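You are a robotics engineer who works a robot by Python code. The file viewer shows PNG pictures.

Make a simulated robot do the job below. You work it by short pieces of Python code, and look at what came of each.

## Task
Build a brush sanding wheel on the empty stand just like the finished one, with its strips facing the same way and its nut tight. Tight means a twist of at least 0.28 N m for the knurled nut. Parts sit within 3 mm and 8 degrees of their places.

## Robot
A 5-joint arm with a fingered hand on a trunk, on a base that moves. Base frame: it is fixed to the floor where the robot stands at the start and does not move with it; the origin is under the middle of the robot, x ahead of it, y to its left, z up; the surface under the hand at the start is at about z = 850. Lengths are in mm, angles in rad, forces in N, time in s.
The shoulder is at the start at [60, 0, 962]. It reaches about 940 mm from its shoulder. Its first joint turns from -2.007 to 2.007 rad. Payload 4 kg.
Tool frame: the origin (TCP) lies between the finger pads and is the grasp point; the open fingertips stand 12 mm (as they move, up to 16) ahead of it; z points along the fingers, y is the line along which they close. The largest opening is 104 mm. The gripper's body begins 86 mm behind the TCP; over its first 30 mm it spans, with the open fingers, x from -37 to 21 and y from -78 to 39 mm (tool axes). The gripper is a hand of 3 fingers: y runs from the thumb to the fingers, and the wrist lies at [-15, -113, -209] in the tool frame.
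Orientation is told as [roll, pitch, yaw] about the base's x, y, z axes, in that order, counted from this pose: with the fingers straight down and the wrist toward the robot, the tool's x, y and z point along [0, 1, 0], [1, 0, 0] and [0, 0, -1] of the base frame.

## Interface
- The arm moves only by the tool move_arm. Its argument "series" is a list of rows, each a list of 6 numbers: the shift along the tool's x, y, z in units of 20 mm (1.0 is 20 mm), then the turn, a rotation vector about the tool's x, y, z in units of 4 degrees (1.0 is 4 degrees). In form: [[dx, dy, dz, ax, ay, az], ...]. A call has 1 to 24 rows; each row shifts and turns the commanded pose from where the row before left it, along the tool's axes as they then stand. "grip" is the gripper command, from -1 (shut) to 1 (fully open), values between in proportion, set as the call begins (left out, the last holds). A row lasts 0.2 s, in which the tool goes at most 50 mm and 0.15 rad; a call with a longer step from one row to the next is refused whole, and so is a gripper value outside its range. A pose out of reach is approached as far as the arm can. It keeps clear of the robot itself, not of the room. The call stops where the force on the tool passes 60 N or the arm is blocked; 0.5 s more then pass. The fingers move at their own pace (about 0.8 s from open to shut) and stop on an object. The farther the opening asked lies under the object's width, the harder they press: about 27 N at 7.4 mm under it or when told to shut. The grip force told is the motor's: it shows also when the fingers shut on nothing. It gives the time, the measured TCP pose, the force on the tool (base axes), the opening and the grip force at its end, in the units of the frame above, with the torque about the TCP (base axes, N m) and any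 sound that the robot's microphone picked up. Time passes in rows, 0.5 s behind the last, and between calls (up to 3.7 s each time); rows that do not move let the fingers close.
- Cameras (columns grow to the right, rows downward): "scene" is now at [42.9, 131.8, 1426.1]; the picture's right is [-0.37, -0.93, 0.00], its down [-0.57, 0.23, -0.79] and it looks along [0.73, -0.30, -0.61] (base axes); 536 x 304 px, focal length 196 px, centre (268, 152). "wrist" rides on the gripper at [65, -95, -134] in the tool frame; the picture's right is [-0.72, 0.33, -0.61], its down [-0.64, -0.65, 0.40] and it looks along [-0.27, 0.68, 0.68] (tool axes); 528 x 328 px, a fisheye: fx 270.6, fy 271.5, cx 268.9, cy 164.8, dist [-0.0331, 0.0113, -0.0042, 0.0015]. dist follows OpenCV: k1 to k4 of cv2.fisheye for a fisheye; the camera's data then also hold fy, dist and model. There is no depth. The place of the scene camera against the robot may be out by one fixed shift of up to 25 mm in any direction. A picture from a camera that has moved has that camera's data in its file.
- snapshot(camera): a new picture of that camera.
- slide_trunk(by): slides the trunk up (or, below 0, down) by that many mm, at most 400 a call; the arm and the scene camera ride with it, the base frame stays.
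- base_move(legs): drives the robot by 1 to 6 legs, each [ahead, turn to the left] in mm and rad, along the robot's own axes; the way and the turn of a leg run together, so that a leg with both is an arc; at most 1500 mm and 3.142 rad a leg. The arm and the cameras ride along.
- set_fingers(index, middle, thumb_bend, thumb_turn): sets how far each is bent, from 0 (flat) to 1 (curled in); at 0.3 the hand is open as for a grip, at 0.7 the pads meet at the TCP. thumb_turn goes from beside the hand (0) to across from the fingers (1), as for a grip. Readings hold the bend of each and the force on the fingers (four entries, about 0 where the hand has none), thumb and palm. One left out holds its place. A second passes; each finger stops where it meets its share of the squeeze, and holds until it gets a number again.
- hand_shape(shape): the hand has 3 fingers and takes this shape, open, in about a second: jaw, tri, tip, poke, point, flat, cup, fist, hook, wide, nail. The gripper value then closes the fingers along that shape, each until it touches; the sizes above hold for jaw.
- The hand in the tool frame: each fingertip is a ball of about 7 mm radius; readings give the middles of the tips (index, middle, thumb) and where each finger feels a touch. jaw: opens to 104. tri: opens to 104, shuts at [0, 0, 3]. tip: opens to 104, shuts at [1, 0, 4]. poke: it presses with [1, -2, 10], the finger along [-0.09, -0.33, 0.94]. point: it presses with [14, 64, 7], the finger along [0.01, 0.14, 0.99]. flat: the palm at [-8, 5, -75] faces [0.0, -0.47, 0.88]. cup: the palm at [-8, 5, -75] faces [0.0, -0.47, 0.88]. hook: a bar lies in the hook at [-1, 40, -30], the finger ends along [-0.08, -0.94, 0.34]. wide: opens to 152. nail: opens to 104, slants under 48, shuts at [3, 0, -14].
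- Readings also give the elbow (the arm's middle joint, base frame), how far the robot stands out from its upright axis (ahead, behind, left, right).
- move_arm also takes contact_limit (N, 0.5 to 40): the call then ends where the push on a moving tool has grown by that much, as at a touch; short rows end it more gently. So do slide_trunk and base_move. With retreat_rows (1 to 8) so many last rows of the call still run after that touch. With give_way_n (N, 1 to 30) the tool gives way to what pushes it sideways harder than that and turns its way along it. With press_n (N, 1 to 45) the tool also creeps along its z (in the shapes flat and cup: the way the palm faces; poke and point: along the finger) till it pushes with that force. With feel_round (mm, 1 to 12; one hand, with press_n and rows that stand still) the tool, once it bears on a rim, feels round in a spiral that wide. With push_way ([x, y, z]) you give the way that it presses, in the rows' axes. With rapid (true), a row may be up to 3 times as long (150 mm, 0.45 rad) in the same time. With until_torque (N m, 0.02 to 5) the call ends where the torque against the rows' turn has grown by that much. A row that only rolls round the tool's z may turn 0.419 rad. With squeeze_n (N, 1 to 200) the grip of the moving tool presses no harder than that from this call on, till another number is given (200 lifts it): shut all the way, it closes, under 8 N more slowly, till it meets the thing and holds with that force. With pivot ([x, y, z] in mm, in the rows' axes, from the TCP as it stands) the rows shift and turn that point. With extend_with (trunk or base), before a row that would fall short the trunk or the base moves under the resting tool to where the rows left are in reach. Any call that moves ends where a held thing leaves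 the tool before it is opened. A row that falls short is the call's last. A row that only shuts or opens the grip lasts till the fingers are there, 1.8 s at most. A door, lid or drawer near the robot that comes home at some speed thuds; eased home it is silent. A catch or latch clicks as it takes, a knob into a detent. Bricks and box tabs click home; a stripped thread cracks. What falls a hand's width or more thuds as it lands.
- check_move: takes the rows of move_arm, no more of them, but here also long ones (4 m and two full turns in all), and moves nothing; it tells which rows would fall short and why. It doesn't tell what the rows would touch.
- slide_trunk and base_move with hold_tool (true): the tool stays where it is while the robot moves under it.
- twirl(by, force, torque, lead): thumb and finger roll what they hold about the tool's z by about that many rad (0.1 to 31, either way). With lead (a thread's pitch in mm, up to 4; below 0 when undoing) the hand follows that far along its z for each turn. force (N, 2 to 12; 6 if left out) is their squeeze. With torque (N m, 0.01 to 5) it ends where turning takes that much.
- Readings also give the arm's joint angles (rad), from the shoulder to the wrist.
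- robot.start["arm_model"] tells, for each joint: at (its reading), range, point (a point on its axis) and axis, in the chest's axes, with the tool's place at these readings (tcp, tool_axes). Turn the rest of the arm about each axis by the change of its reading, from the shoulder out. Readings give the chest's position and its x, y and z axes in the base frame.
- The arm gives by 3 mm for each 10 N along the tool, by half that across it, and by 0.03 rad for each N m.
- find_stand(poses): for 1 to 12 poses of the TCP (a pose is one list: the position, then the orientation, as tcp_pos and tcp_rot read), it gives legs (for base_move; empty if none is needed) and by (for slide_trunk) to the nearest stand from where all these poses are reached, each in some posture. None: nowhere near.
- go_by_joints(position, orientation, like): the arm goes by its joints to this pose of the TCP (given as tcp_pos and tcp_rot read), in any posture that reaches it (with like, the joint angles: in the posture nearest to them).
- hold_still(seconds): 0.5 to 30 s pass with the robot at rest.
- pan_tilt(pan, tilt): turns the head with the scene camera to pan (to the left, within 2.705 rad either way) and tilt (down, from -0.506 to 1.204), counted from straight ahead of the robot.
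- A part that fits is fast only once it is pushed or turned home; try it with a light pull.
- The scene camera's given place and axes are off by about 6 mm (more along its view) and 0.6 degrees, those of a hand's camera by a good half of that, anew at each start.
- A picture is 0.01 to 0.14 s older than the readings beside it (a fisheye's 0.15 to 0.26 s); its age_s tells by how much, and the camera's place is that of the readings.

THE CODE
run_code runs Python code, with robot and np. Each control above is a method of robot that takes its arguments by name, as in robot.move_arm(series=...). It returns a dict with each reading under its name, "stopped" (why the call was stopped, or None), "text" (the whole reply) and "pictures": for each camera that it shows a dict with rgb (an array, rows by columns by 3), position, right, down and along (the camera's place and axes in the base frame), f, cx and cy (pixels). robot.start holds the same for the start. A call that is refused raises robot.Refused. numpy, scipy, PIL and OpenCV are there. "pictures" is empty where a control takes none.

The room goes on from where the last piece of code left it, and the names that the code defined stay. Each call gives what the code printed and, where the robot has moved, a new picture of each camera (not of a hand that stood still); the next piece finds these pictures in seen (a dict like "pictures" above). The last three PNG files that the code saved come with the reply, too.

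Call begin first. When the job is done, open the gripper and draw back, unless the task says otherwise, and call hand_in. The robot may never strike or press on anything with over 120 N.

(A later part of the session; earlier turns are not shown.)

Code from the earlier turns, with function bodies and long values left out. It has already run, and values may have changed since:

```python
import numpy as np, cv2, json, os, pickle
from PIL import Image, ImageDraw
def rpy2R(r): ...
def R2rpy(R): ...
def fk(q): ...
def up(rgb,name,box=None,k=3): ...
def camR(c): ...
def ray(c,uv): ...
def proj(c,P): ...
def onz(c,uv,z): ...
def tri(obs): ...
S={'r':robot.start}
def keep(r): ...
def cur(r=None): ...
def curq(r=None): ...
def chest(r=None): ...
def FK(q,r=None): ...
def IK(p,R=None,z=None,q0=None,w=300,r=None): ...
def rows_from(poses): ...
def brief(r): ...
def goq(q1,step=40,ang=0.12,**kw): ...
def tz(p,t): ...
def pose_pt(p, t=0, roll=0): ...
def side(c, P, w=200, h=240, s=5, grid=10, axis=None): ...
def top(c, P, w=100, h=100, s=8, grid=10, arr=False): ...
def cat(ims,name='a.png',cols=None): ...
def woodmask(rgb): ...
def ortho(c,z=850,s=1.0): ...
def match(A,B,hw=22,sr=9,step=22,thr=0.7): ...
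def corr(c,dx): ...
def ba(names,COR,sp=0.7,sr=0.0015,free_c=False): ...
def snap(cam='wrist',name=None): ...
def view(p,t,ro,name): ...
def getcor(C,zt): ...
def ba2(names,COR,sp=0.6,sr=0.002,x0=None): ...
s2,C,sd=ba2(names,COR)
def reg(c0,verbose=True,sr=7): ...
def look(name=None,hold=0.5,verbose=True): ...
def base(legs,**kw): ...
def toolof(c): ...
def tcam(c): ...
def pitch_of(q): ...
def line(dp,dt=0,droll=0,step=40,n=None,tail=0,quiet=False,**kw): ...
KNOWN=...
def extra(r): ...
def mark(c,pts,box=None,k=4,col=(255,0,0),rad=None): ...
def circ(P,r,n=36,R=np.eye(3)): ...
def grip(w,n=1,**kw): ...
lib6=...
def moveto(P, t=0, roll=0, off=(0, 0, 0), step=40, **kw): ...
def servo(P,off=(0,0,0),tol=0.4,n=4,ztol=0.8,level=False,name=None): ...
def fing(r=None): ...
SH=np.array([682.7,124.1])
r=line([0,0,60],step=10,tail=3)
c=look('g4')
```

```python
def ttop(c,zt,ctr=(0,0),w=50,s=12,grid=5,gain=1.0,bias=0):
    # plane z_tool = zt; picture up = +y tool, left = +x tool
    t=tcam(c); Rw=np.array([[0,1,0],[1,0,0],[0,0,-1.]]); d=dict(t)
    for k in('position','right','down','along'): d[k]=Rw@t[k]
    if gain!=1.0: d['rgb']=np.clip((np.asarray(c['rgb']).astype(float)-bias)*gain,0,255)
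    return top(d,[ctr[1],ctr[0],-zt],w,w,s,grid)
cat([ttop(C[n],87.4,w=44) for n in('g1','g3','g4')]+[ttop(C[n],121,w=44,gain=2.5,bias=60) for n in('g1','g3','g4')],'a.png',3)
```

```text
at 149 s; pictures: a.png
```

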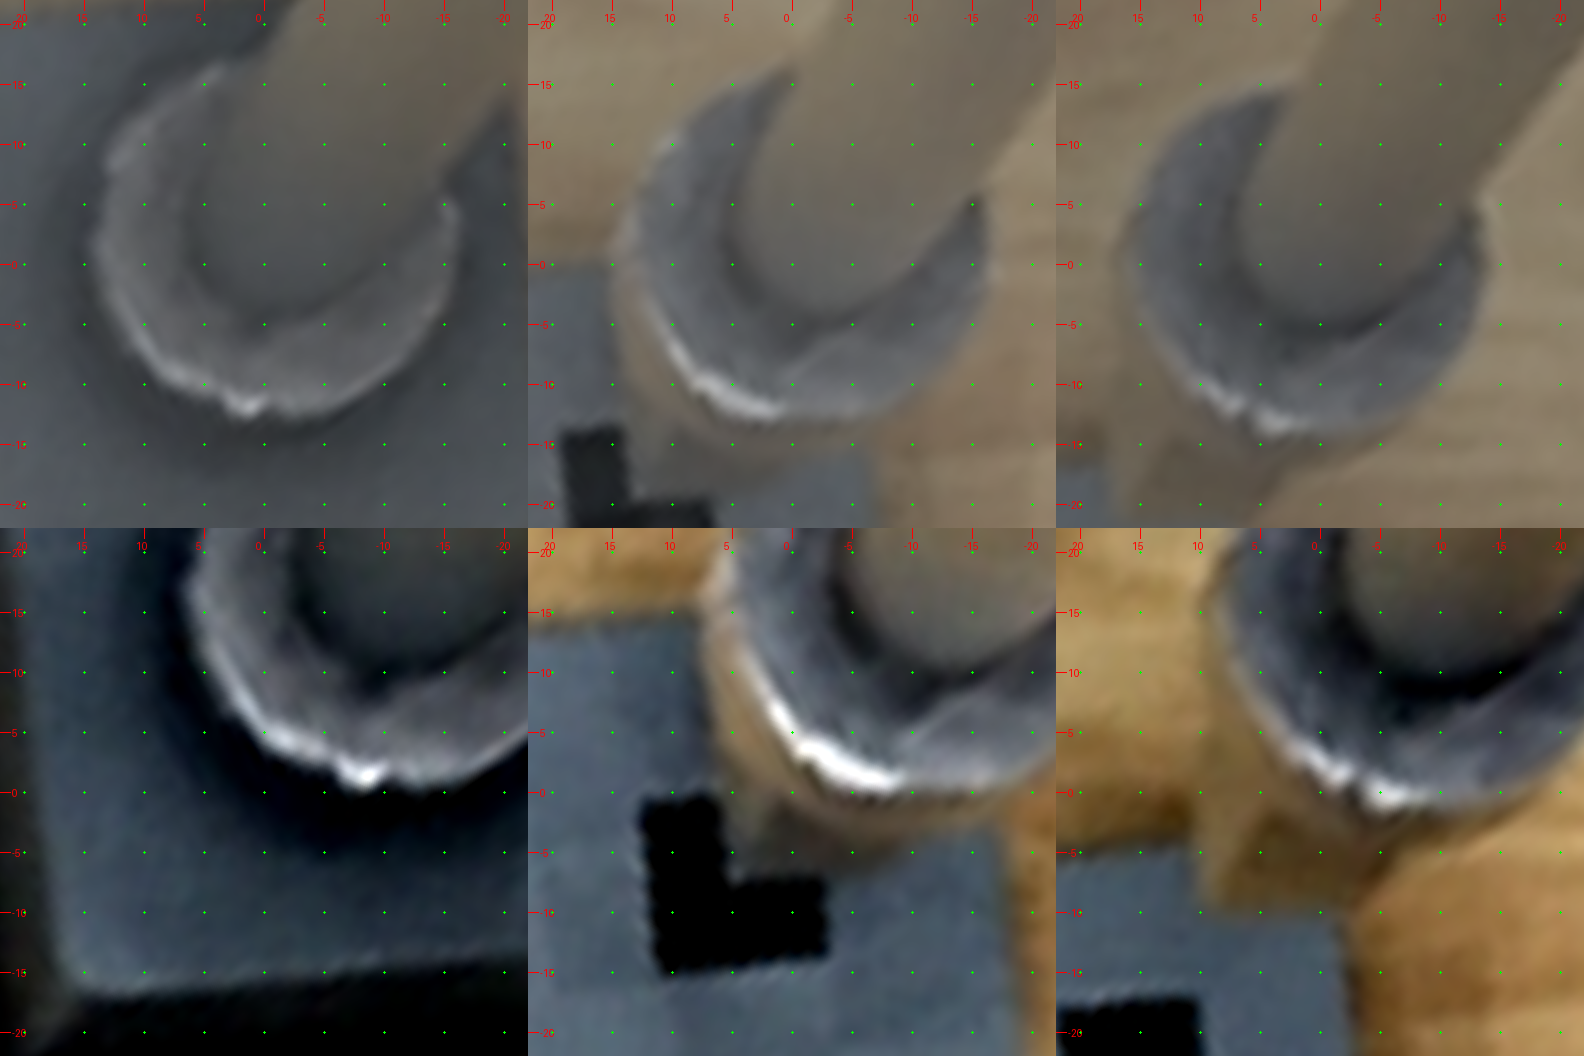

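```python
r=line([0,0,-70],step=10,tail=3,contact_limit=4); fing()
c=look('g5'); print(toolof(c)[0],R2rpy(toolof(c)[1]))
keep(robot.hold_still(seconds=3)); fing()
c=look('g6'); print(S['r']['bend'])
cat([ttop(C[n],87.4,w=44) for n in('g4','g5','g6')]+[ttop(C[n],121,w=44,gain=2.5,bias=50) for n in('g4','g5','g6')],'a.png',3)
```

```text
t 152.7 pos [681.4, 125.1, 1015.0] rot [0.0, 0.002, -0.015] F [0.7, -0.5, -2.3] M [0.02, 0.0, 0.03] w 4.2 gf 19.9 stop None
   > mean force: [-0.01, 0.0, -2.66]
   > touch: [[5.5, 3.6, 3.7], [-8.3, 14.6, 5.2], [2.9, 0.4, 2.5]]
w 4.2 gf 19.9 ff [21.1, 20.7, 0.0, 0.1, 12.4, 0.0] tips [[8.5, 2.1, 2.3], [-10.9, 16.3, 4.8], [2.0, -3.1, 1.0]] F [0.7, -0.5, -2.3] M [0.02, 0.0, 0.03]
reg n 318 dx [ 0.706 -0.636 -1.055  0.211  0.053  0.082] med 0.0472540024028465
[ 681.566  124.453 1016.108] [-0.001  0.001 -0.013]
w 3.0 gf 19.8 ff [19.8, 20.5, 0.1, 0.1, 11.4, 0.0] tips [[9.3, 3.3, 3.0], [-10.9, 16.3, 4.8], [5.4, -2.8, 1.0]] F [0.7, 0.3, -2.0] M [0.07, 0.02, -0.01]
reg n 314 dx [ 0.712 -0.654 -1.016  0.2    0.053  0.087] med 0.05607144956570664
[0.71, 0.63, 0.71, 1.0]
at 157 s; pictures: scene, wrist, a.png
```

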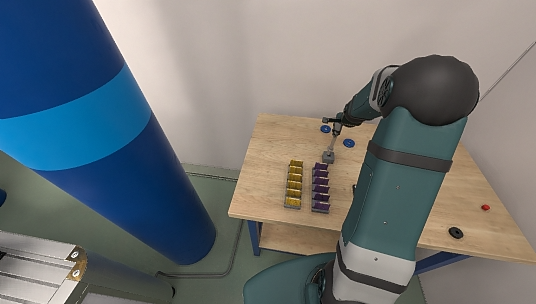

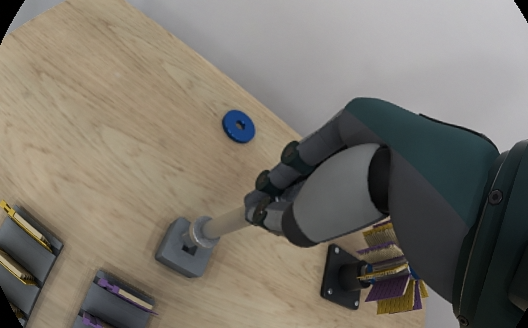

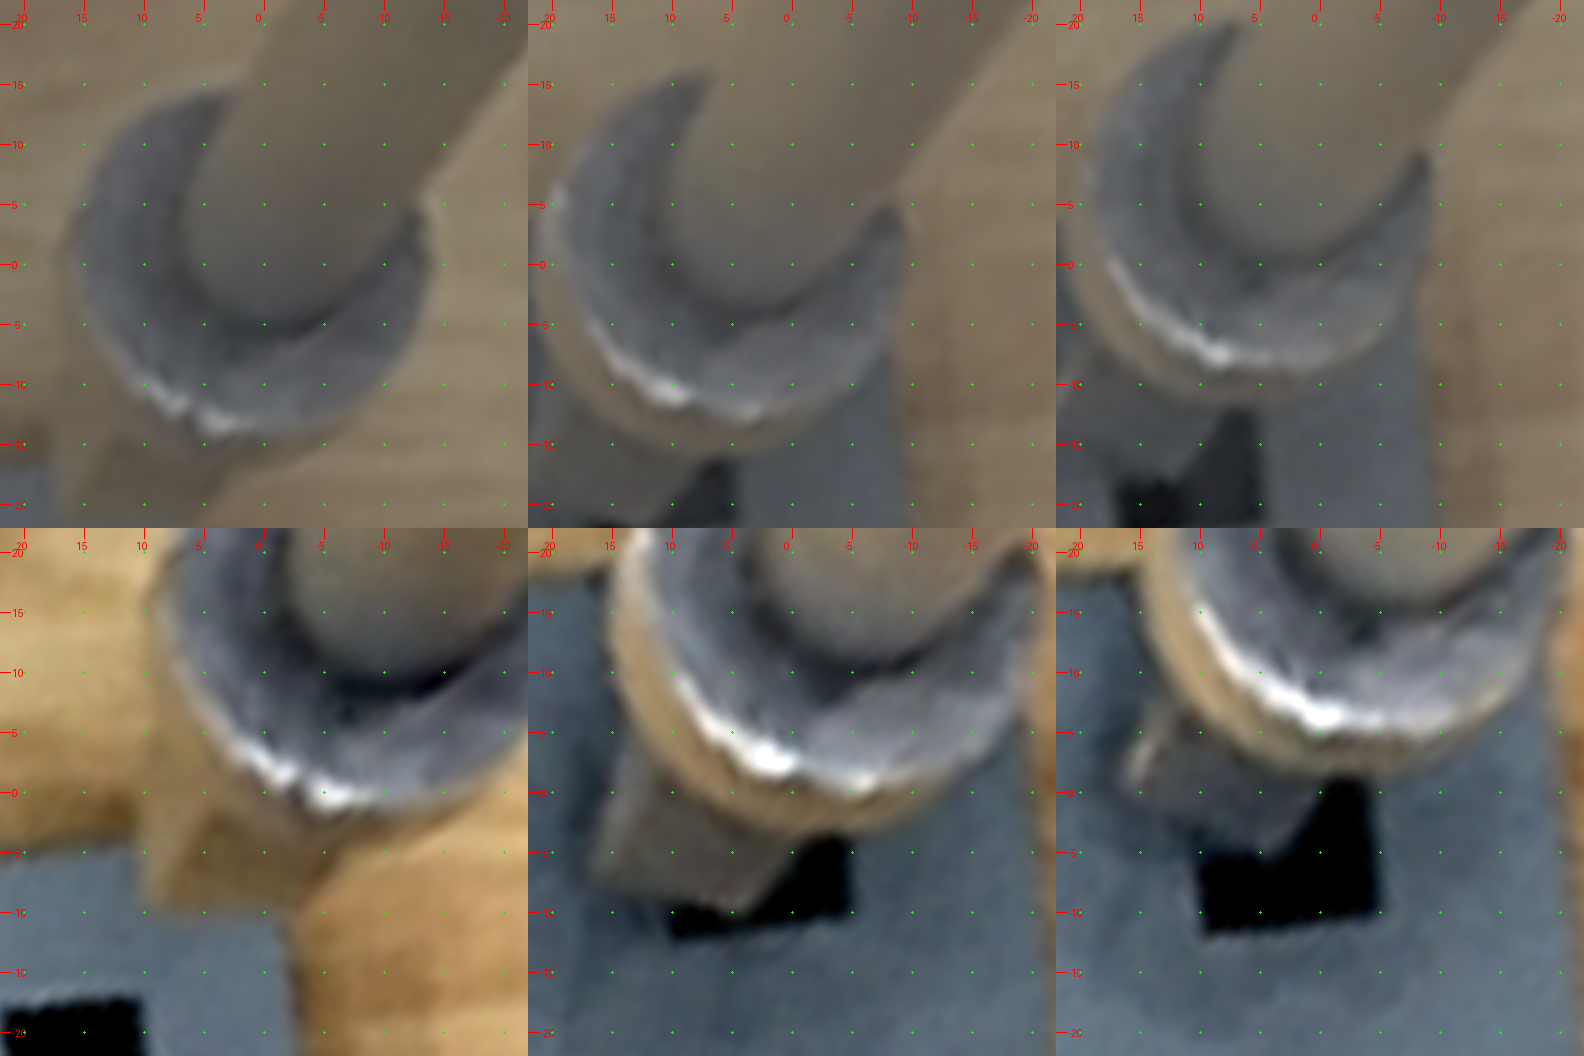

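```python
r=line([-2.3,-7.5,-6],n=1,squeeze_n=10); fing()
c=look('g7',hold=0)
r=line([0,0,-12],step=3,contact_limit=2.0); fing()
c=look('g8',hold=0); print(toolof(c)[0])
cat([ttop(C[n],87.4,w=44) for n in('g6','g7','g8')]+[ttop(C[n],121,w=44,gain=2.5,bias=50) for n in('g6','g7','g8')],'a.png',3)
```

```text
t 157.4 pos [678.4, 116.6, 1009.8] rot [-0.003, 0.003, -0.024] F [0.3, -0.1, -2.9] M [-0.02, 0.03, 0.01] w 5.2 gf 11.6 stop None
   > touch: [[5.9, 3.8, 2.0], [-8.1, 13.3, 3.5], [3.6, -0.1, 1.9]]
w 5.2 gf 11.6 ff [15.0, 16.8, 0.0, 0.1, 6.8, 0.1] tips [[9.3, 3.2, 3.6], [-11.0, 15.8, 5.0], [4.6, -4.3, 1.0]] F [0.3, -0.1, -2.9] M [-0.02, 0.03, 0.01]
reg n 317 dx [-0.377 -1.802 -1.024  0.177 -0.115  0.213] med 0.052251929939870934
t 158.7 pos [679.8, 117.7, 1004.1] rot [-0.003, 0.003, -0.024] F [0.1, 0.5, -2.1] M [0.04, 0.02, 0.0] w 5.9 gf 10.5 stop stopped in row 4: the force on the tool changed by as much as was asked; the commanded pose now lies on the row's line, as far along as the tool got
   > touch: [[5.1, 4.3, 3.0], [-7.1, 13.2, 3.1], [3.6, 0.7, 2.5]]
   > stopped in row 4: the force on the tool changed by as much as was asked; the commanded pose now lies on the row's line, as far along as the tool got
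w 5.9 gf 10.5 ff [14.1, 15.0, 0.0, 0.0, 4.5, 0.0] tips [[8.9, 2.4, 3.4], [-11.0, 15.8, 5.0], [4.4, -5.1, 0.7]] F [0.1, 0.5, -2.1] M [0.04, 0.02, 0.0]
reg n 308 dx [ 0.608 -0.925 -0.215  0.206 -0.003  0.047] med 0.052484084904563126
[ 680.097  117.48  1004.332]
at 159 s; pictures: scene, wrist, a.png
```

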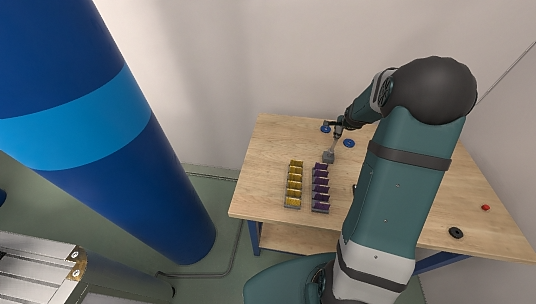

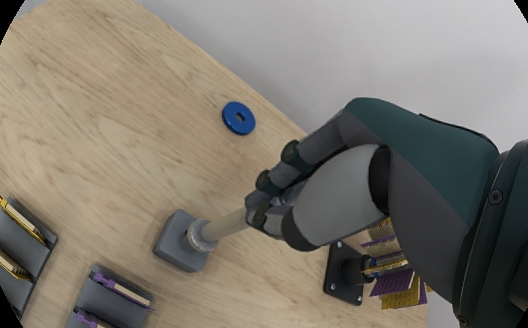

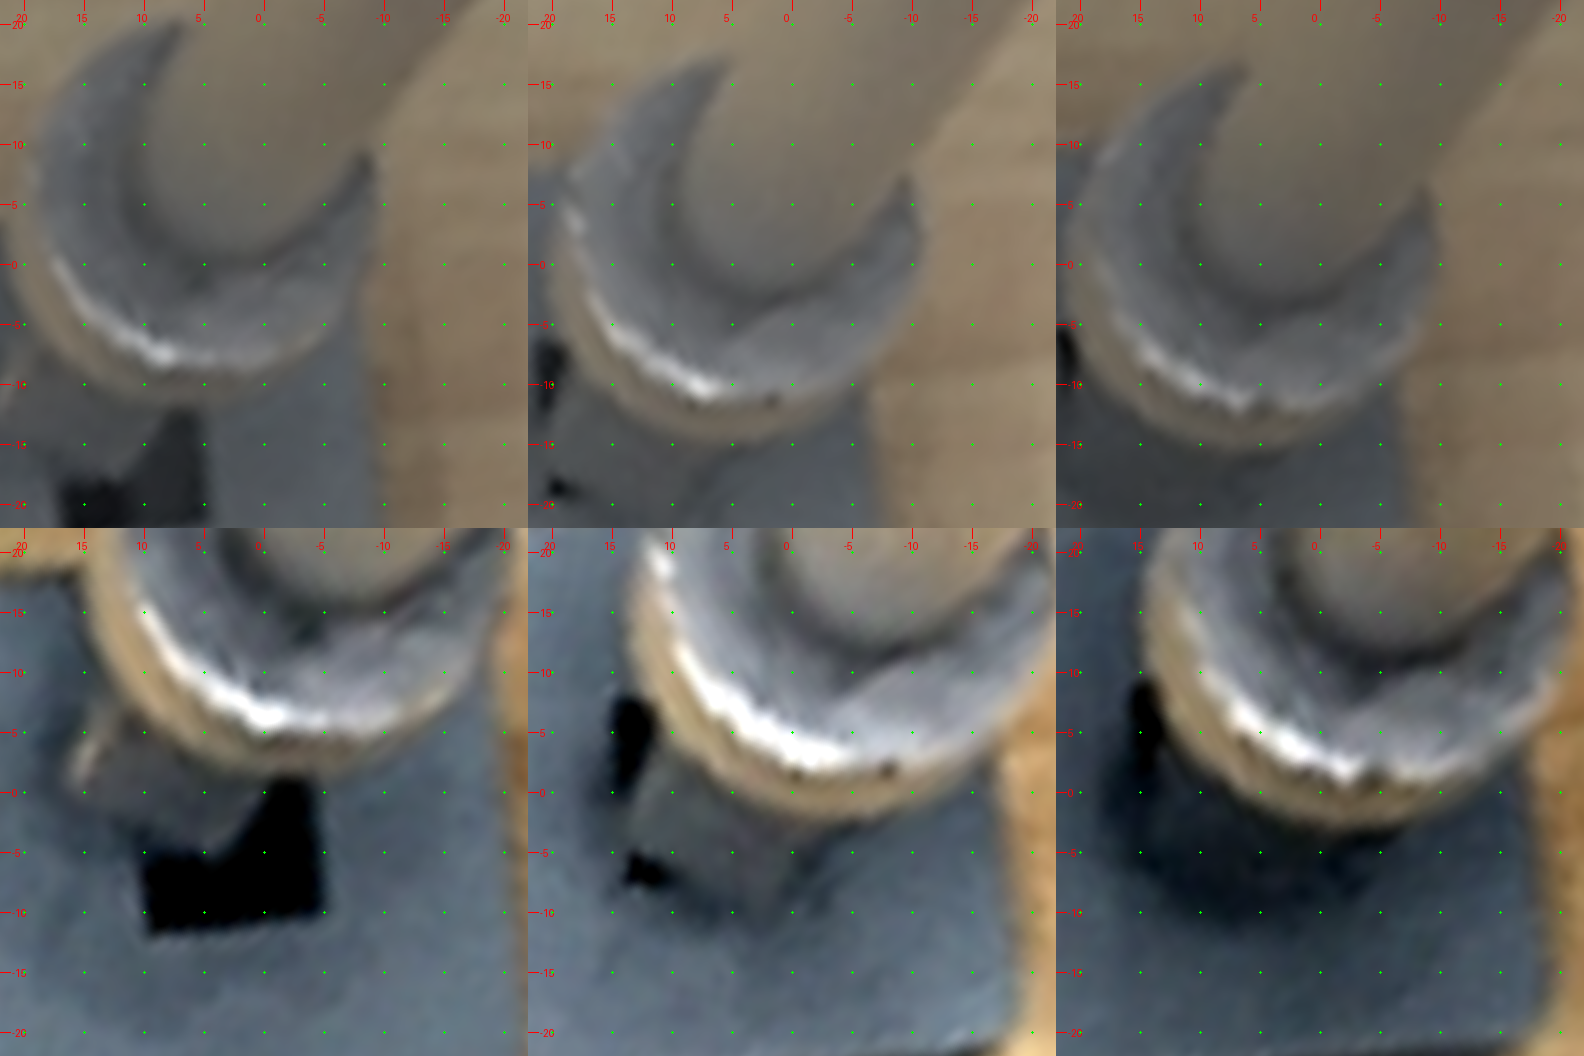

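```python
def extra(r):
    for l in r['text'].split('\n'):
        if l and not l.startswith(KNOWN+('stopped in row',)): print('   >',l)
r=line([-0.5,7,-0.8],n=2,tail=2); fing()
c=look('g9',hold=0); print(toolof(c)[0])
r=grip(3.5,n=3); fing()
c=look('g10'); print(toolof(c)[0]); fing()
cat([ttop(C[n],87.4,w=44) for n in('g8','g9','g10')]+[ttop(C[n],121,w=44,gain=4,bias=30) for n in('g8','g9','g10')],'a.png',3)
```

```text
t 159.5 pos [679.1, 122.4, 1003.6] rot [-0.003, 0.0, -0.011] F [0.0, -1.4, 0.4] M [-0.09, -0.05, -0.02] w 5.3 gf 10.0 stop None
   > mean force: [0.56, -0.42, 0.57]
   > touch: [[4.8, 5.0, -0.6], [-8.0, 12.8, 3.2], [2.9, -0.9, 2.0]]
w 5.3 gf 10.0 ff [13.5, 15.4, 0.1, 0.0, 4.2, 0.1] tips [[8.8, 2.4, 3.1], [-11.0, 15.8, 5.0], [3.1, -5.0, 2.2]] F [0.0, -1.4, 0.4] M [-0.09, -0.05, -0.02]
reg n 309 dx [ 0.633 -0.738 -0.646  0.099  0.065  0.016] med 0.04821566098490848
[ 678.888  122.444 1004.449]
   > mean force: [0.64, -0.51, 0.67]
   > touch: [[5.3, 5.9, 2.0], [-7.5, 15.3, 5.1], -]
w 5.4 gf 6.0 ff [16.8, 16.4, 0.0, 0.1, 0.0, 0.0] tips [[8.3, 2.1, 3.1], [-9.6, 17.8, 4.7], [1.6, -5.5, 1.6]] F [0.3, -0.3, 1.1] M [-0.07, -0.03, -0.03]
reg n 311 dx [ 0.592 -0.634 -0.989  0.192  0.123  0.017] med 0.047349087724910525
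[ 678.611  122.747 1004.694]
w 6.7 gf 9.6 ff [13.5, 15.0, 0.0, 0.0, 5.9, 0.1] tips [[7.7, 0.9, 2.0], [-9.7, 16.5, 5.5], [0.5, -4.8, 0.9]] F [1.1, -0.6, 0.8] M [-0.09, -0.05, -0.04]
at 161 s; pictures: scene, wrist, a.png
```

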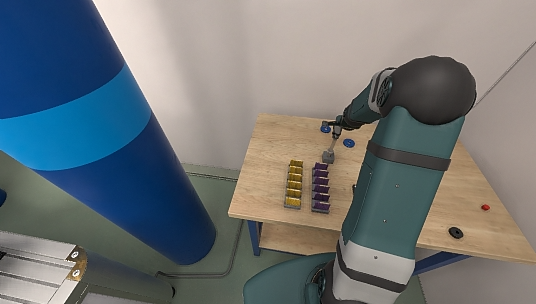

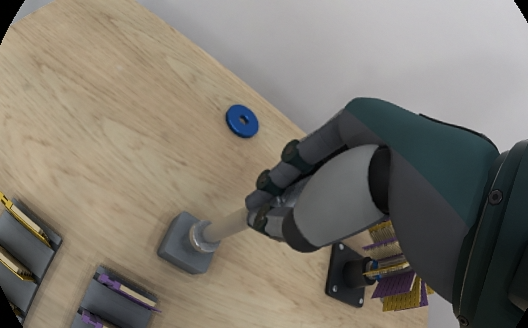

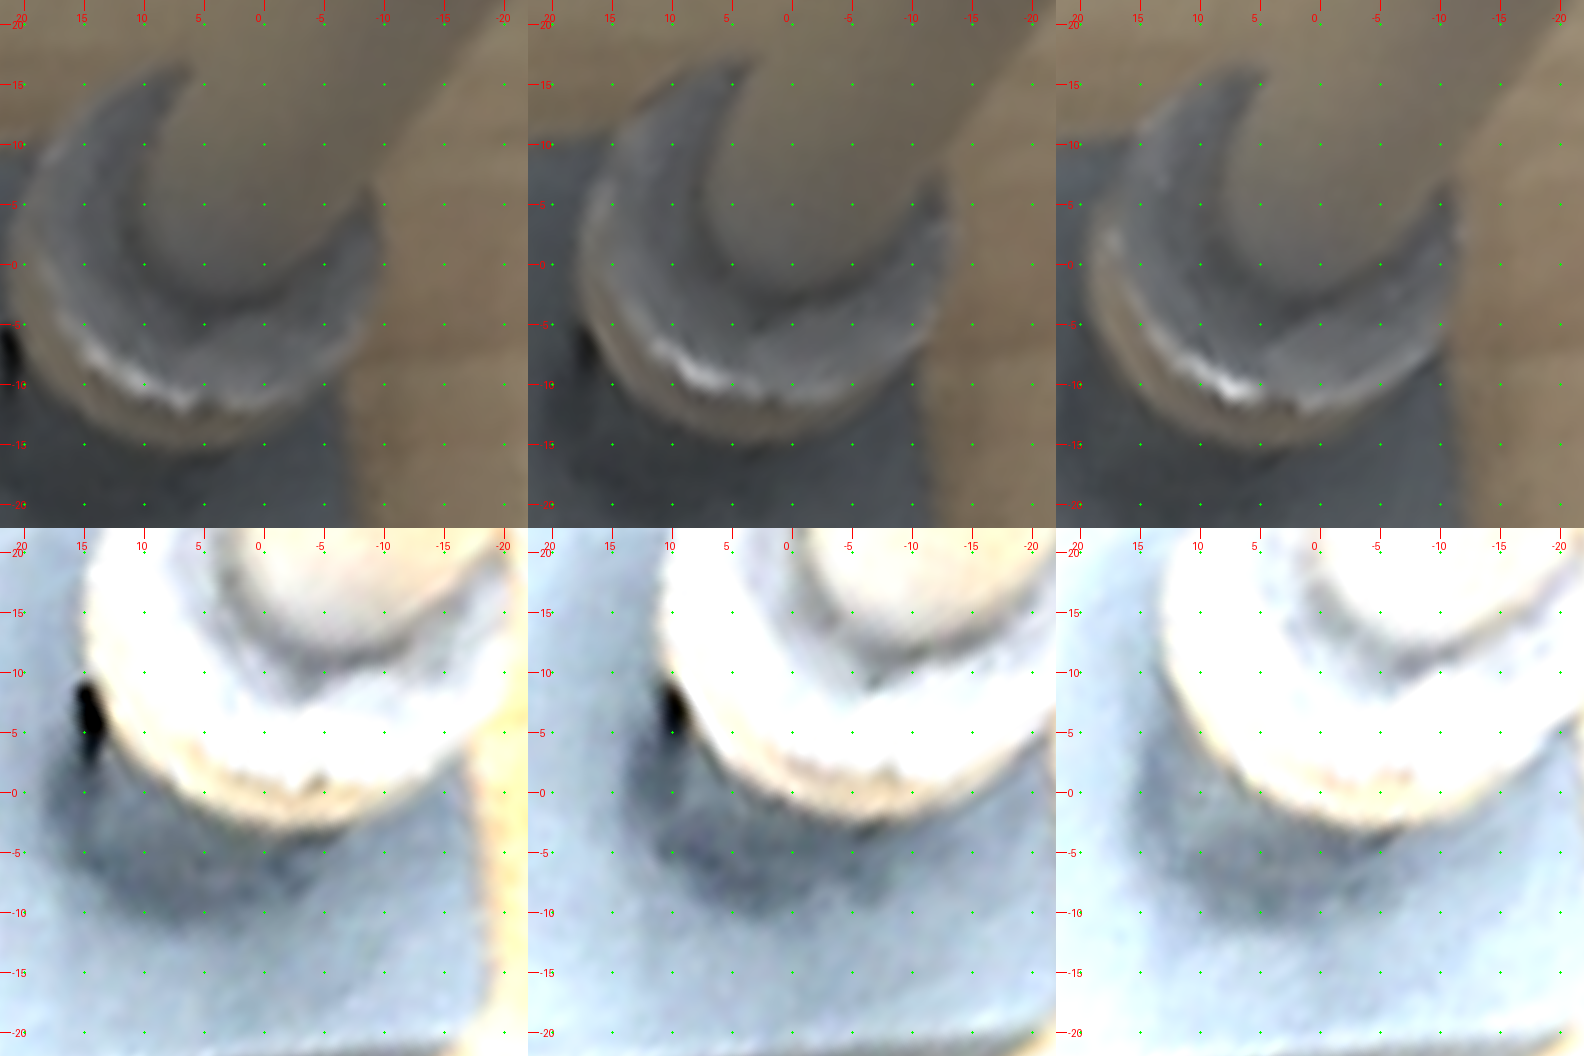

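```python
r=line([3,-3,8],n=2,tail=2); fing()
c=look('g11'); print(toolof(c)[0]); fing()
keep(robot.hold_still(seconds=2)); 
c=look('g12'); fing(); print(S['r']['text'])
cat([ttop(C[n],87.4,w=44) for n in('g11','g12')]+[up(c['rgb'],None,(230,160,318,248),6)]+[ttop(C[n],121,w=44,gain=3,bias=30) for n in('g11','g12')],'a.png',3)
```

```text
t 162.4 pos [679.8, 120.1, 1010.8] rot [-0.002, 0.0, -0.014] F [0.3, 0.4, -2.1] M [0.04, 0.02, -0.02] w 5.6 gf 6.8 stop None
   > mean force: [-0.28, 0.27, -2.36]
   > touch: [[4.4, 3.4, 4.7], [-6.7, 15.3, 6.0], [1.5, -0.1, 2.6]]
w 5.6 gf 6.8 ff [11.3, 11.1, 0.0, 0.0, 2.6, 0.1] tips [[7.7, 0.9, 2.0], [-8.7, 19.4, 5.8], [1.0, -6.7, 1.7]] F [0.3, 0.4, -2.1] M [0.04, 0.02, -0.02]
reg n 310 dx [ 0.397 -0.202 -0.252 -0.012 -0.071  0.055] med 0.051158474110593495
[ 681.414  121.35  1011.102]
w 5.6 gf 9.4 ff [9.0, 11.3, 0.0, 0.1, 5.7, 0.0] tips [[7.0, 1.2, 2.2], [-9.3, 18.0, 6.3], [1.5, -5.6, 1.0]] F [-0.4, -0.3, -2.1] M [-0.02, 0.03, 0.01]
reg n 312 dx [ 0.349 -0.321 -0.286 -0.035 -0.061  0.061] med 0.05146866268665917
w 5.4 gf 6.5 ff [8.1, 10.0, 0.0, 0.0, 3.5, 0.1] tips [[7.9, 2.8, 1.9], [-9.3, 18.0, 6.3], [1.9, -5.8, 0.8]] F [0.0, -0.4, -2.6] M [-0.01, 0.03, 0.0]
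time_s: 165.4
tcp_pos: [679.8, 120.1, 1010.8]
tcp_rot: [-0.002, 0.0, -0.016]
contact_force: [0.0, -0.4, -2.6]
mean force: [0.01, -0.05, -2.39]
moment: [-0.01, 0.03, 0.0]
gripper_width: 5.4
gripper_force: 6.5
shape: tri
bend: [0.72, 0.61, 0.68, 1.0]
finger forces: [8.1, 10.0, 0.0, 0.0, 3.5, 0.1]
fingertips: [[7.9, 2.8, 1.9], [-9.3, 18.0, 6.3], [1.9, -5.8, 0.8]]
touch: [[4.6, 4.0, 3.7], [-6.7, 13.8, 6.3], [-0.5, -0.9, 1.1]]
joint angles: [0.473, 0.466, 0.0, 1.899, 0.0, 0.134, -0.005]
elbow: [292.3, 113.4, 1448.7]
trunk travel left (down, up): [-674.0, 316.0]
robot x, y, heading: [51.0, 88.3, 0.452]
stands out: [626.0, 286.0, 326.0, 326.0]
chest position: [53.9, 91.2, 1161.3]
chest axes: [[0.8988, 0.4383, -0.0002], [-0.4383, 0.8988, 0.0001], [0.0002, 0.0, 1.0]]
head pan, tilt: [-0.201, 0.85]
at 165 s; pictures: scene, wrist, a.png
```

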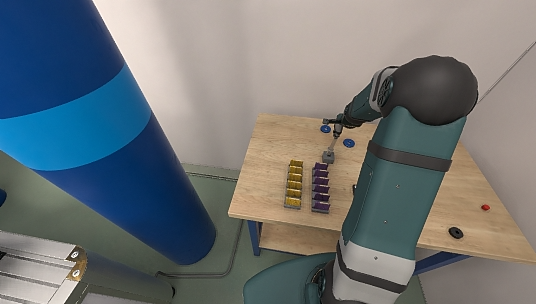

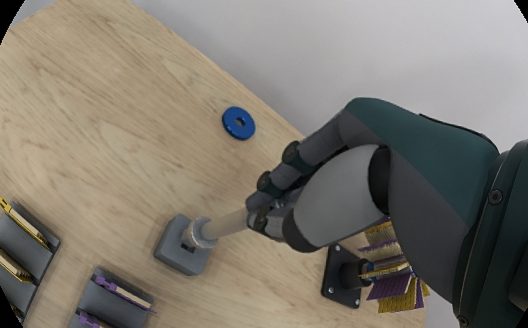

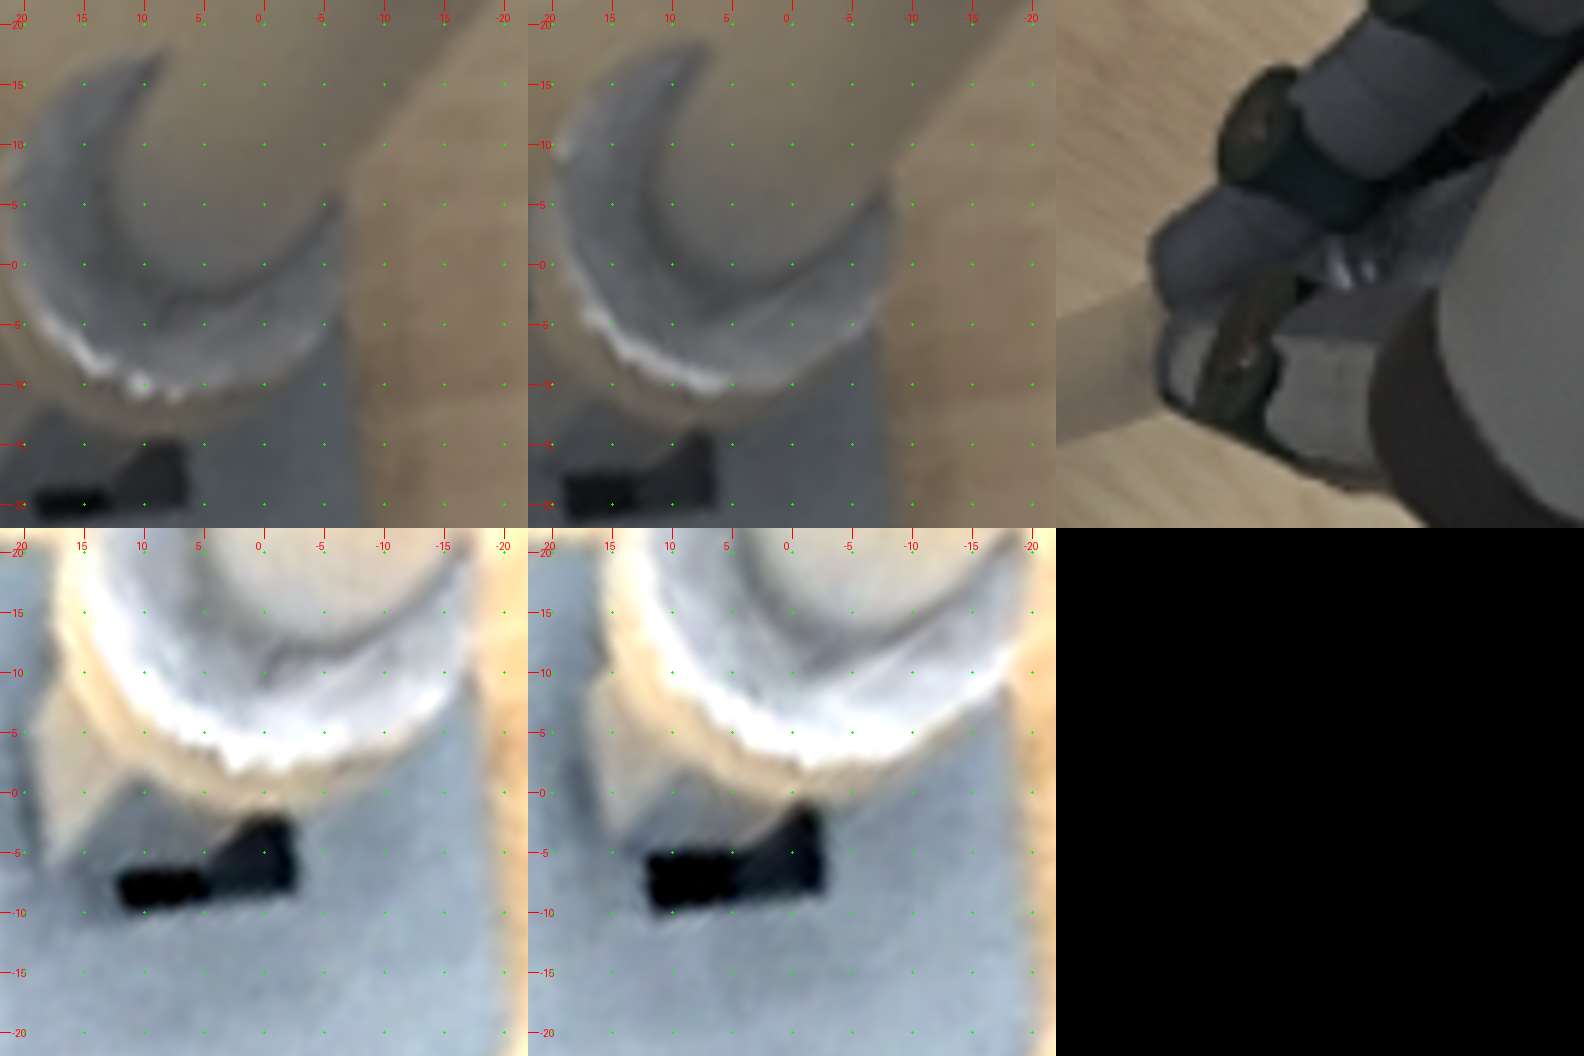

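```python
r=line([-1.1,-6.0,-3],n=1)
c=look('g13'); print(toolof(c)[0]); fing()
im=ttop(c,121,ctr=(6,0),w=36,s=20,gain=3,bias=30); dr=ImageDraw.Draw(im)
p,R=toolof(c); a=np.radians(5.1); hole=np.array([[682.6,124.0,882]])+7.3*np.array([[np.cos(a)*i-np.sin(a)*j,np.sin(a)*i+np.cos(a)*j,0] for i,j in((1,1),(1,-1),(-1,-1),(-1,1),(1,1))])
ht=(hole-p)@R; print(ht)
dr.line([((6+18-x)*20,(18-y)*20) for x,y,_ in ht],fill=(255,0,0)); im.save('a.png')
```

```text
t 165.9 pos [681.0, 116.4, 1008.4] rot [-0.002, 0.005, -0.028] F [-0.2, 0.9, -2.7] M [-0.04, -0.02, 0.0] w 5.4 gf 7.1 stop None
   > touch: [[4.0, 4.2, 3.0], [-7.0, 13.9, 6.2], [-0.1, -1.0, 2.1]]
reg n 315 dx [ 0.321 -1.445 -0.217  0.047 -0.072 -0.072] med 0.049258469024664464
[ 680.674  115.118 1008.478]
w 5.4 gf 6.7 ff [8.2, 9.9, 0.0, 0.0, 3.6, 0.0] tips [[7.9, 2.8, 1.9], [-9.3, 18.0, 6.3], [1.9, -5.8, 0.8]] F [0.2, 0.6, -3.3] M [0.01, 0.0, 0.0]
[[ 17.284   8.458 126.419]
 [  2.783  10.155 126.443]
 [  1.086  -4.346 126.489]
 [ 15.587  -6.043 126.465]
 [ 17.284   8.458 126.419]]
at 166 s; pictures: scene, wrist, a.png
```

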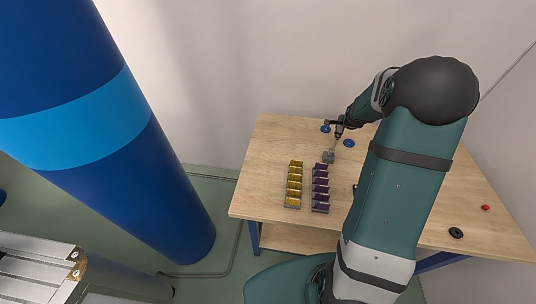

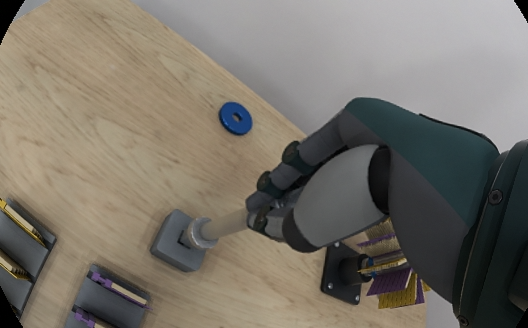

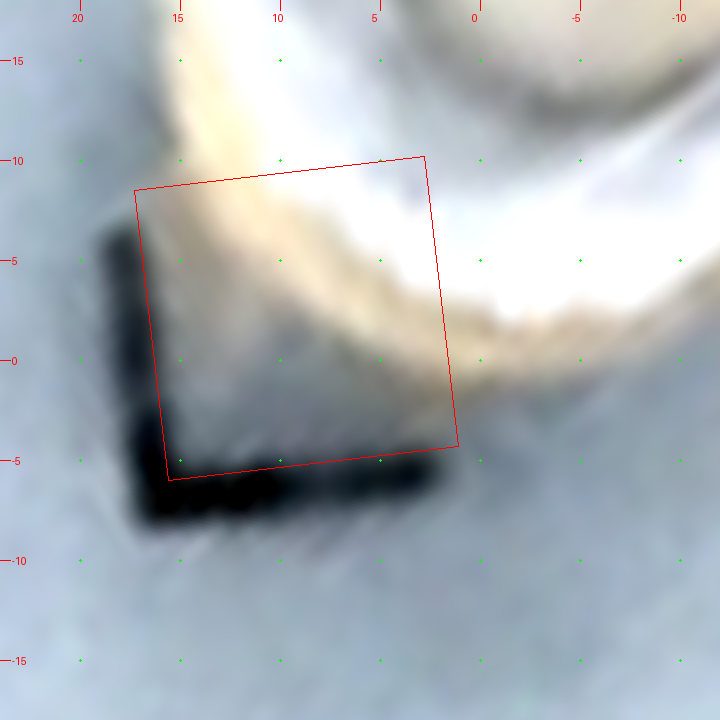

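```python
r=line([0,0,-12],step=3,contact_limit=2.5); fing()
c=look('g14',hold=0); print(toolof(c)[0])
up(c['rgb'],'a.png',(140,170,290,290),6)
```

```text
t 167.6 pos [680.7, 115.6, 995.4] rot [-0.002, 0.005, -0.028] F [0.6, -0.5, -2.6] M [0.04, 0.07, 0.01] w 5.4 gf 6.8 stop None
   > touch: [[4.5, 4.2, 2.7], [-7.0, 14.1, 5.7], [0.0, -1.3, 2.1]]
w 5.4 gf 6.8 ff [8.3, 9.8, 0.0, 0.0, 3.5, 0.0] tips [[7.9, 2.8, 1.9], [-9.3, 18.0, 6.3], [1.9, -5.8, 0.8]] F [0.6, -0.5, -2.6] M [0.04, 0.07, 0.01]
reg n 304 dx [ 0.572 -0.931 -0.154  0.141  0.003  0.168] med 0.057736326358824634
[680.451 114.979 998.145]
at 168 s; pictures: scene, wrist, a.png
```

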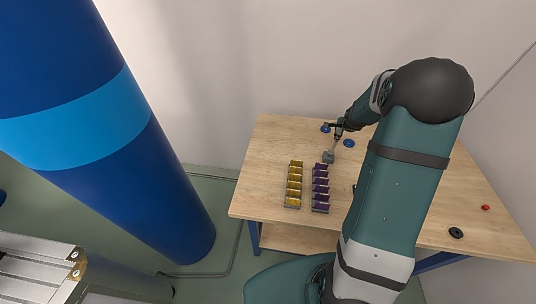

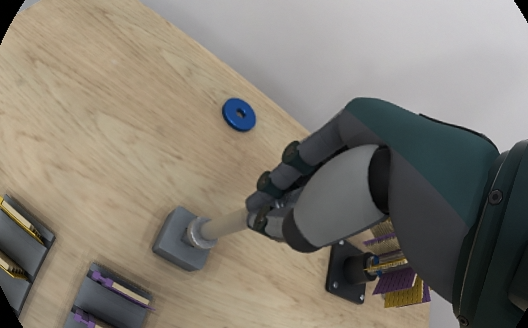

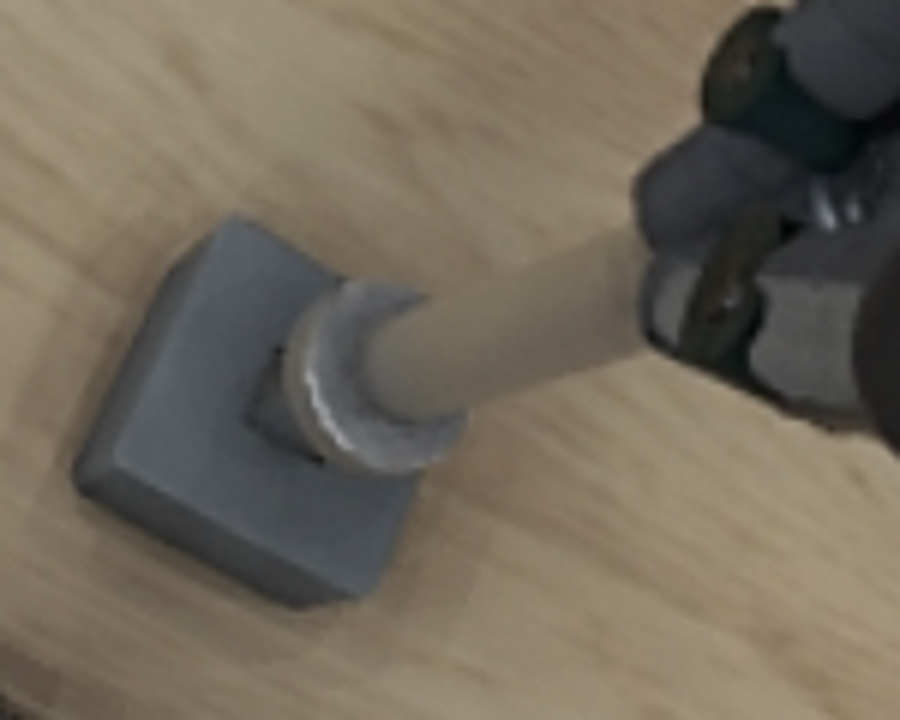

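```python
r=line([-7,9,-6],n=4,contact_limit=5); fing()
r=line([0,0,-16],step=4,contact_limit=2.5,tail=0); fing()
r=keep(robot.set_fingers(middle=0.55)); fing()
r=grip(40,n=2); fing()
c=look('g15'); print(toolof(c)[0])
cat([up(c['rgb'],None,(140,140,330,300),5),top(c,[682.5,124.2,882],60,60,12)])
```

```text
t 169.4 pos [672.4, 123.8, 990.3] rot [-0.001, 0.0, -0.017] F [0.1, -1.5, -2.3] M [-0.04, -0.03, -0.04] w 5.4 gf 6.4 stop None
   > touch: [[4.0, 4.6, -0.6], [-7.1, 13.3, 5.4], [-0.1, -0.9, 2.5]]
w 5.4 gf 6.4 ff [8.3, 11.4, 0.1, 0.1, 3.7, 0.0] tips [[7.9, 2.8, 1.9], [-9.3, 18.0, 6.3], [1.9, -5.8, 0.8]] F [0.1, -1.5, -2.3] M [-0.04, -0.03, -0.04]
t 171.0 pos [674.3, 123.8, 977.9] rot [-0.001, 0.002, -0.017] F [-0.1, -0.6, -1.2] M [-0.06, -0.03, -0.02] w 5.4 gf 6.8 stop stopped in row 4: the force on the tool changed by as much as was asked; the commanded pose now lies on the row's line, as far along as the tool got
   > touch: [[4.1, 4.6, -0.2], [-7.6, 14.3, 6.1], [-0.3, -1.1, 2.9]]
w 5.4 gf 6.8 ff [8.4, 11.3, 0.1, 0.0, 4.0, 0.0] tips [[7.9, 2.8, 1.9], [-8.9, 17.1, 5.9], [1.9, -5.8, 0.8]] F [-0.1, -0.6, -1.2] M [-0.06, -0.03, -0.02]
w 0.0 gf 0.0 ff [0.1, 0.0, 0.1, 0.1, 0.0, 0.0] tips [[7.5, 5.2, 2.6], [-11.3, 26.3, 4.2], [2.0, -2.7, -0.1]] F [-0.3, 0.5, -0.3] M [0.02, -0.01, -0.03]
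   > mean force: [-0.11, -0.07, 0.14]
w 39.3 gf 0.0 ff [0.0, 0.0, 0.0, 0.1, 0.0, 0.1] tips [[9.1, 27.6, 4.0], [-9.3, 27.5, 4.2], [-0.7, -28.0, 2.7]] F [-0.4, 0.1, 0.3] M [-0.02, -0.04, -0.04]
reg n 280 dx [ 0.665 -0.899 -2.168 -0.039  0.109 -0.005] med 0.04926530267465523
[673.701 124.652 977.7  ]
at 175 s; pictures: scene, wrist, a.png
```

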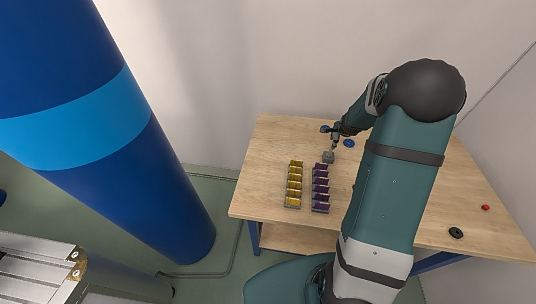

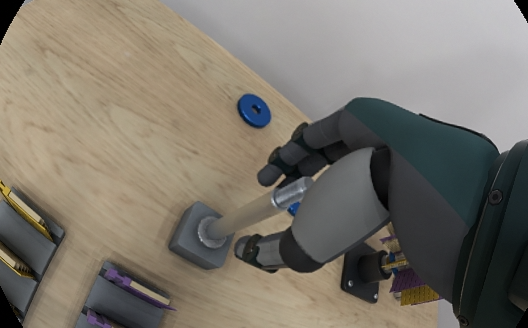

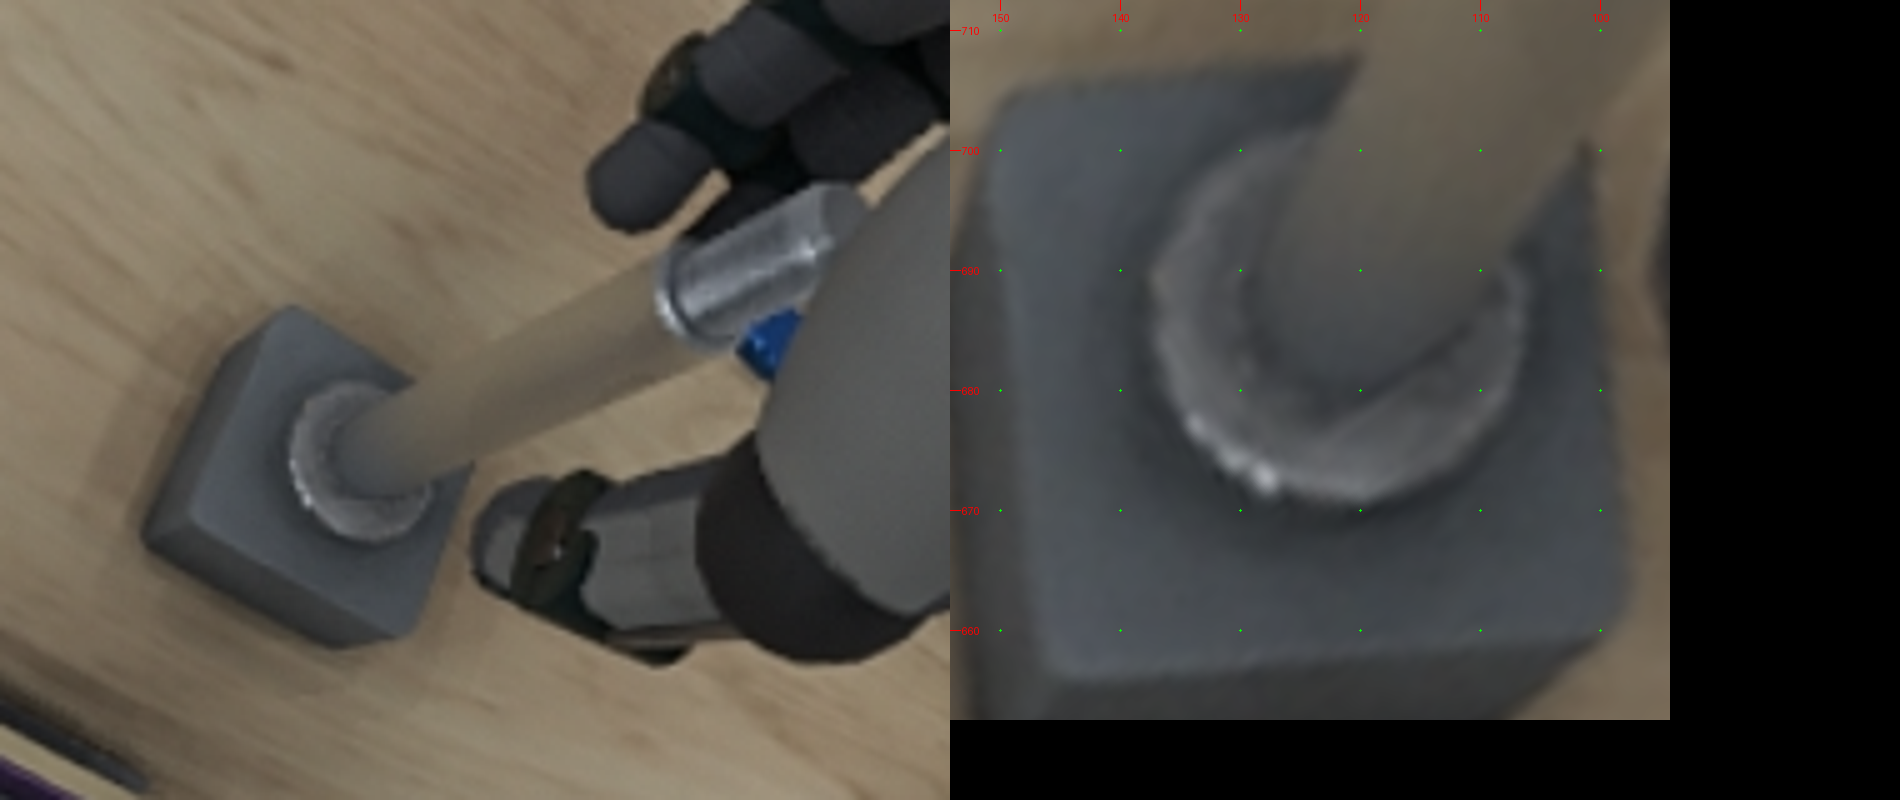

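```python
def setf(**kw):
    r=keep(robot.set_fingers(**kw)); print(kw,'bend',r['bend'],'ff',r['finger forces'],'tips',r['fingertips'],'touch',r.get('touch'),'gf',r['gripper_force']); return r
moveto([*SH,978],0,0,off=(-2,1,0),quiet=True)
c=servo([*SH,978],off=(-2,1,0))
for b in (0.62,0.645,0.66,0.675):
    r=setf(index=b,middle=b,thumb_bend=b-0.01,thumb_turn=1.0)
c=look('g16'); print(toolof(c)[0]); fing()
up(c['rgb'],'a.png',(140,140,330,300),5)
```

```text
servo err [ 0.375  0.28  -0.091] it 4 nreg 279 rpy [-0.002  0.001 -0.01 ]
{'index': 0.62, 'middle': 0.62, 'thumb_bend': 0.61, 'thumb_turn': 1.0} bend [0.61, 0.62, 0.61, 1.0] ff [0.0, 0.0, 0.0, 0.0, 0.0, 0.0] tips [[6.0, 18.8, 4.4], [-10.1, 16.8, 3.7], [-0.6, -20.4, 2.9]] touch None gf 0.0
{'index': 0.645, 'middle': 0.645, 'thumb_bend': 0.635, 'thumb_turn': 1.0} bend [0.64, 0.64, 0.63, 1.0] ff [0.0, 0.0, 0.1, 0.1, 0.0, 0.0] tips [[6.2, 15.1, 3.7], [-11.5, 15.4, 3.1], [-0.5, -17.0, 3.7]] touch None gf 0.0
{'index': 0.66, 'middle': 0.66, 'thumb_bend': 0.65, 'thumb_turn': 1.0} bend [0.66, 0.66, 0.65, 1.0] ff [0.1, 0.2, 0.0, 0.0, 0.3, 0.0] tips [[5.5, 12.0, 4.0], [-11.2, 13.3, 3.7], [0.0, -15.5, 2.9]] touch None gf 0.0
{'index': 0.675, 'middle': 0.675, 'thumb_bend': 0.665, 'thumb_turn': 1.0} bend [0.67, 0.67, 0.65, 1.0] ff [2.0, 3.2, 0.0, 0.0, 3.5, 0.1] tips [[5.3, 11.1, 4.5], [-10.5, 11.2, 3.8], [0.3, -13.2, 3.2]] touch [[2.1, 6.6, 3.5], [-8.4, 6.8, 4.5], [-1.7, -6.7, 2.8]] gf 4.4
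reg n 289 dx [-0.465 -0.266 -1.009  0.015 -0.022  0.009] med 0.05107487967850943
[681.488 126.083 977.635]
w 10.1 gf 4.2 ff [1.8, 3.1, 0.1, 0.0, 3.5, 0.0] tips [[5.3, 11.1, 4.5], [-10.5, 11.2, 3.8], [0.3, -13.2, 3.2]] F [0.8, -0.4, 0.4] M [0.0, 0.0, -0.01]
at 184 s; pictures: scene, wrist, a.png
```

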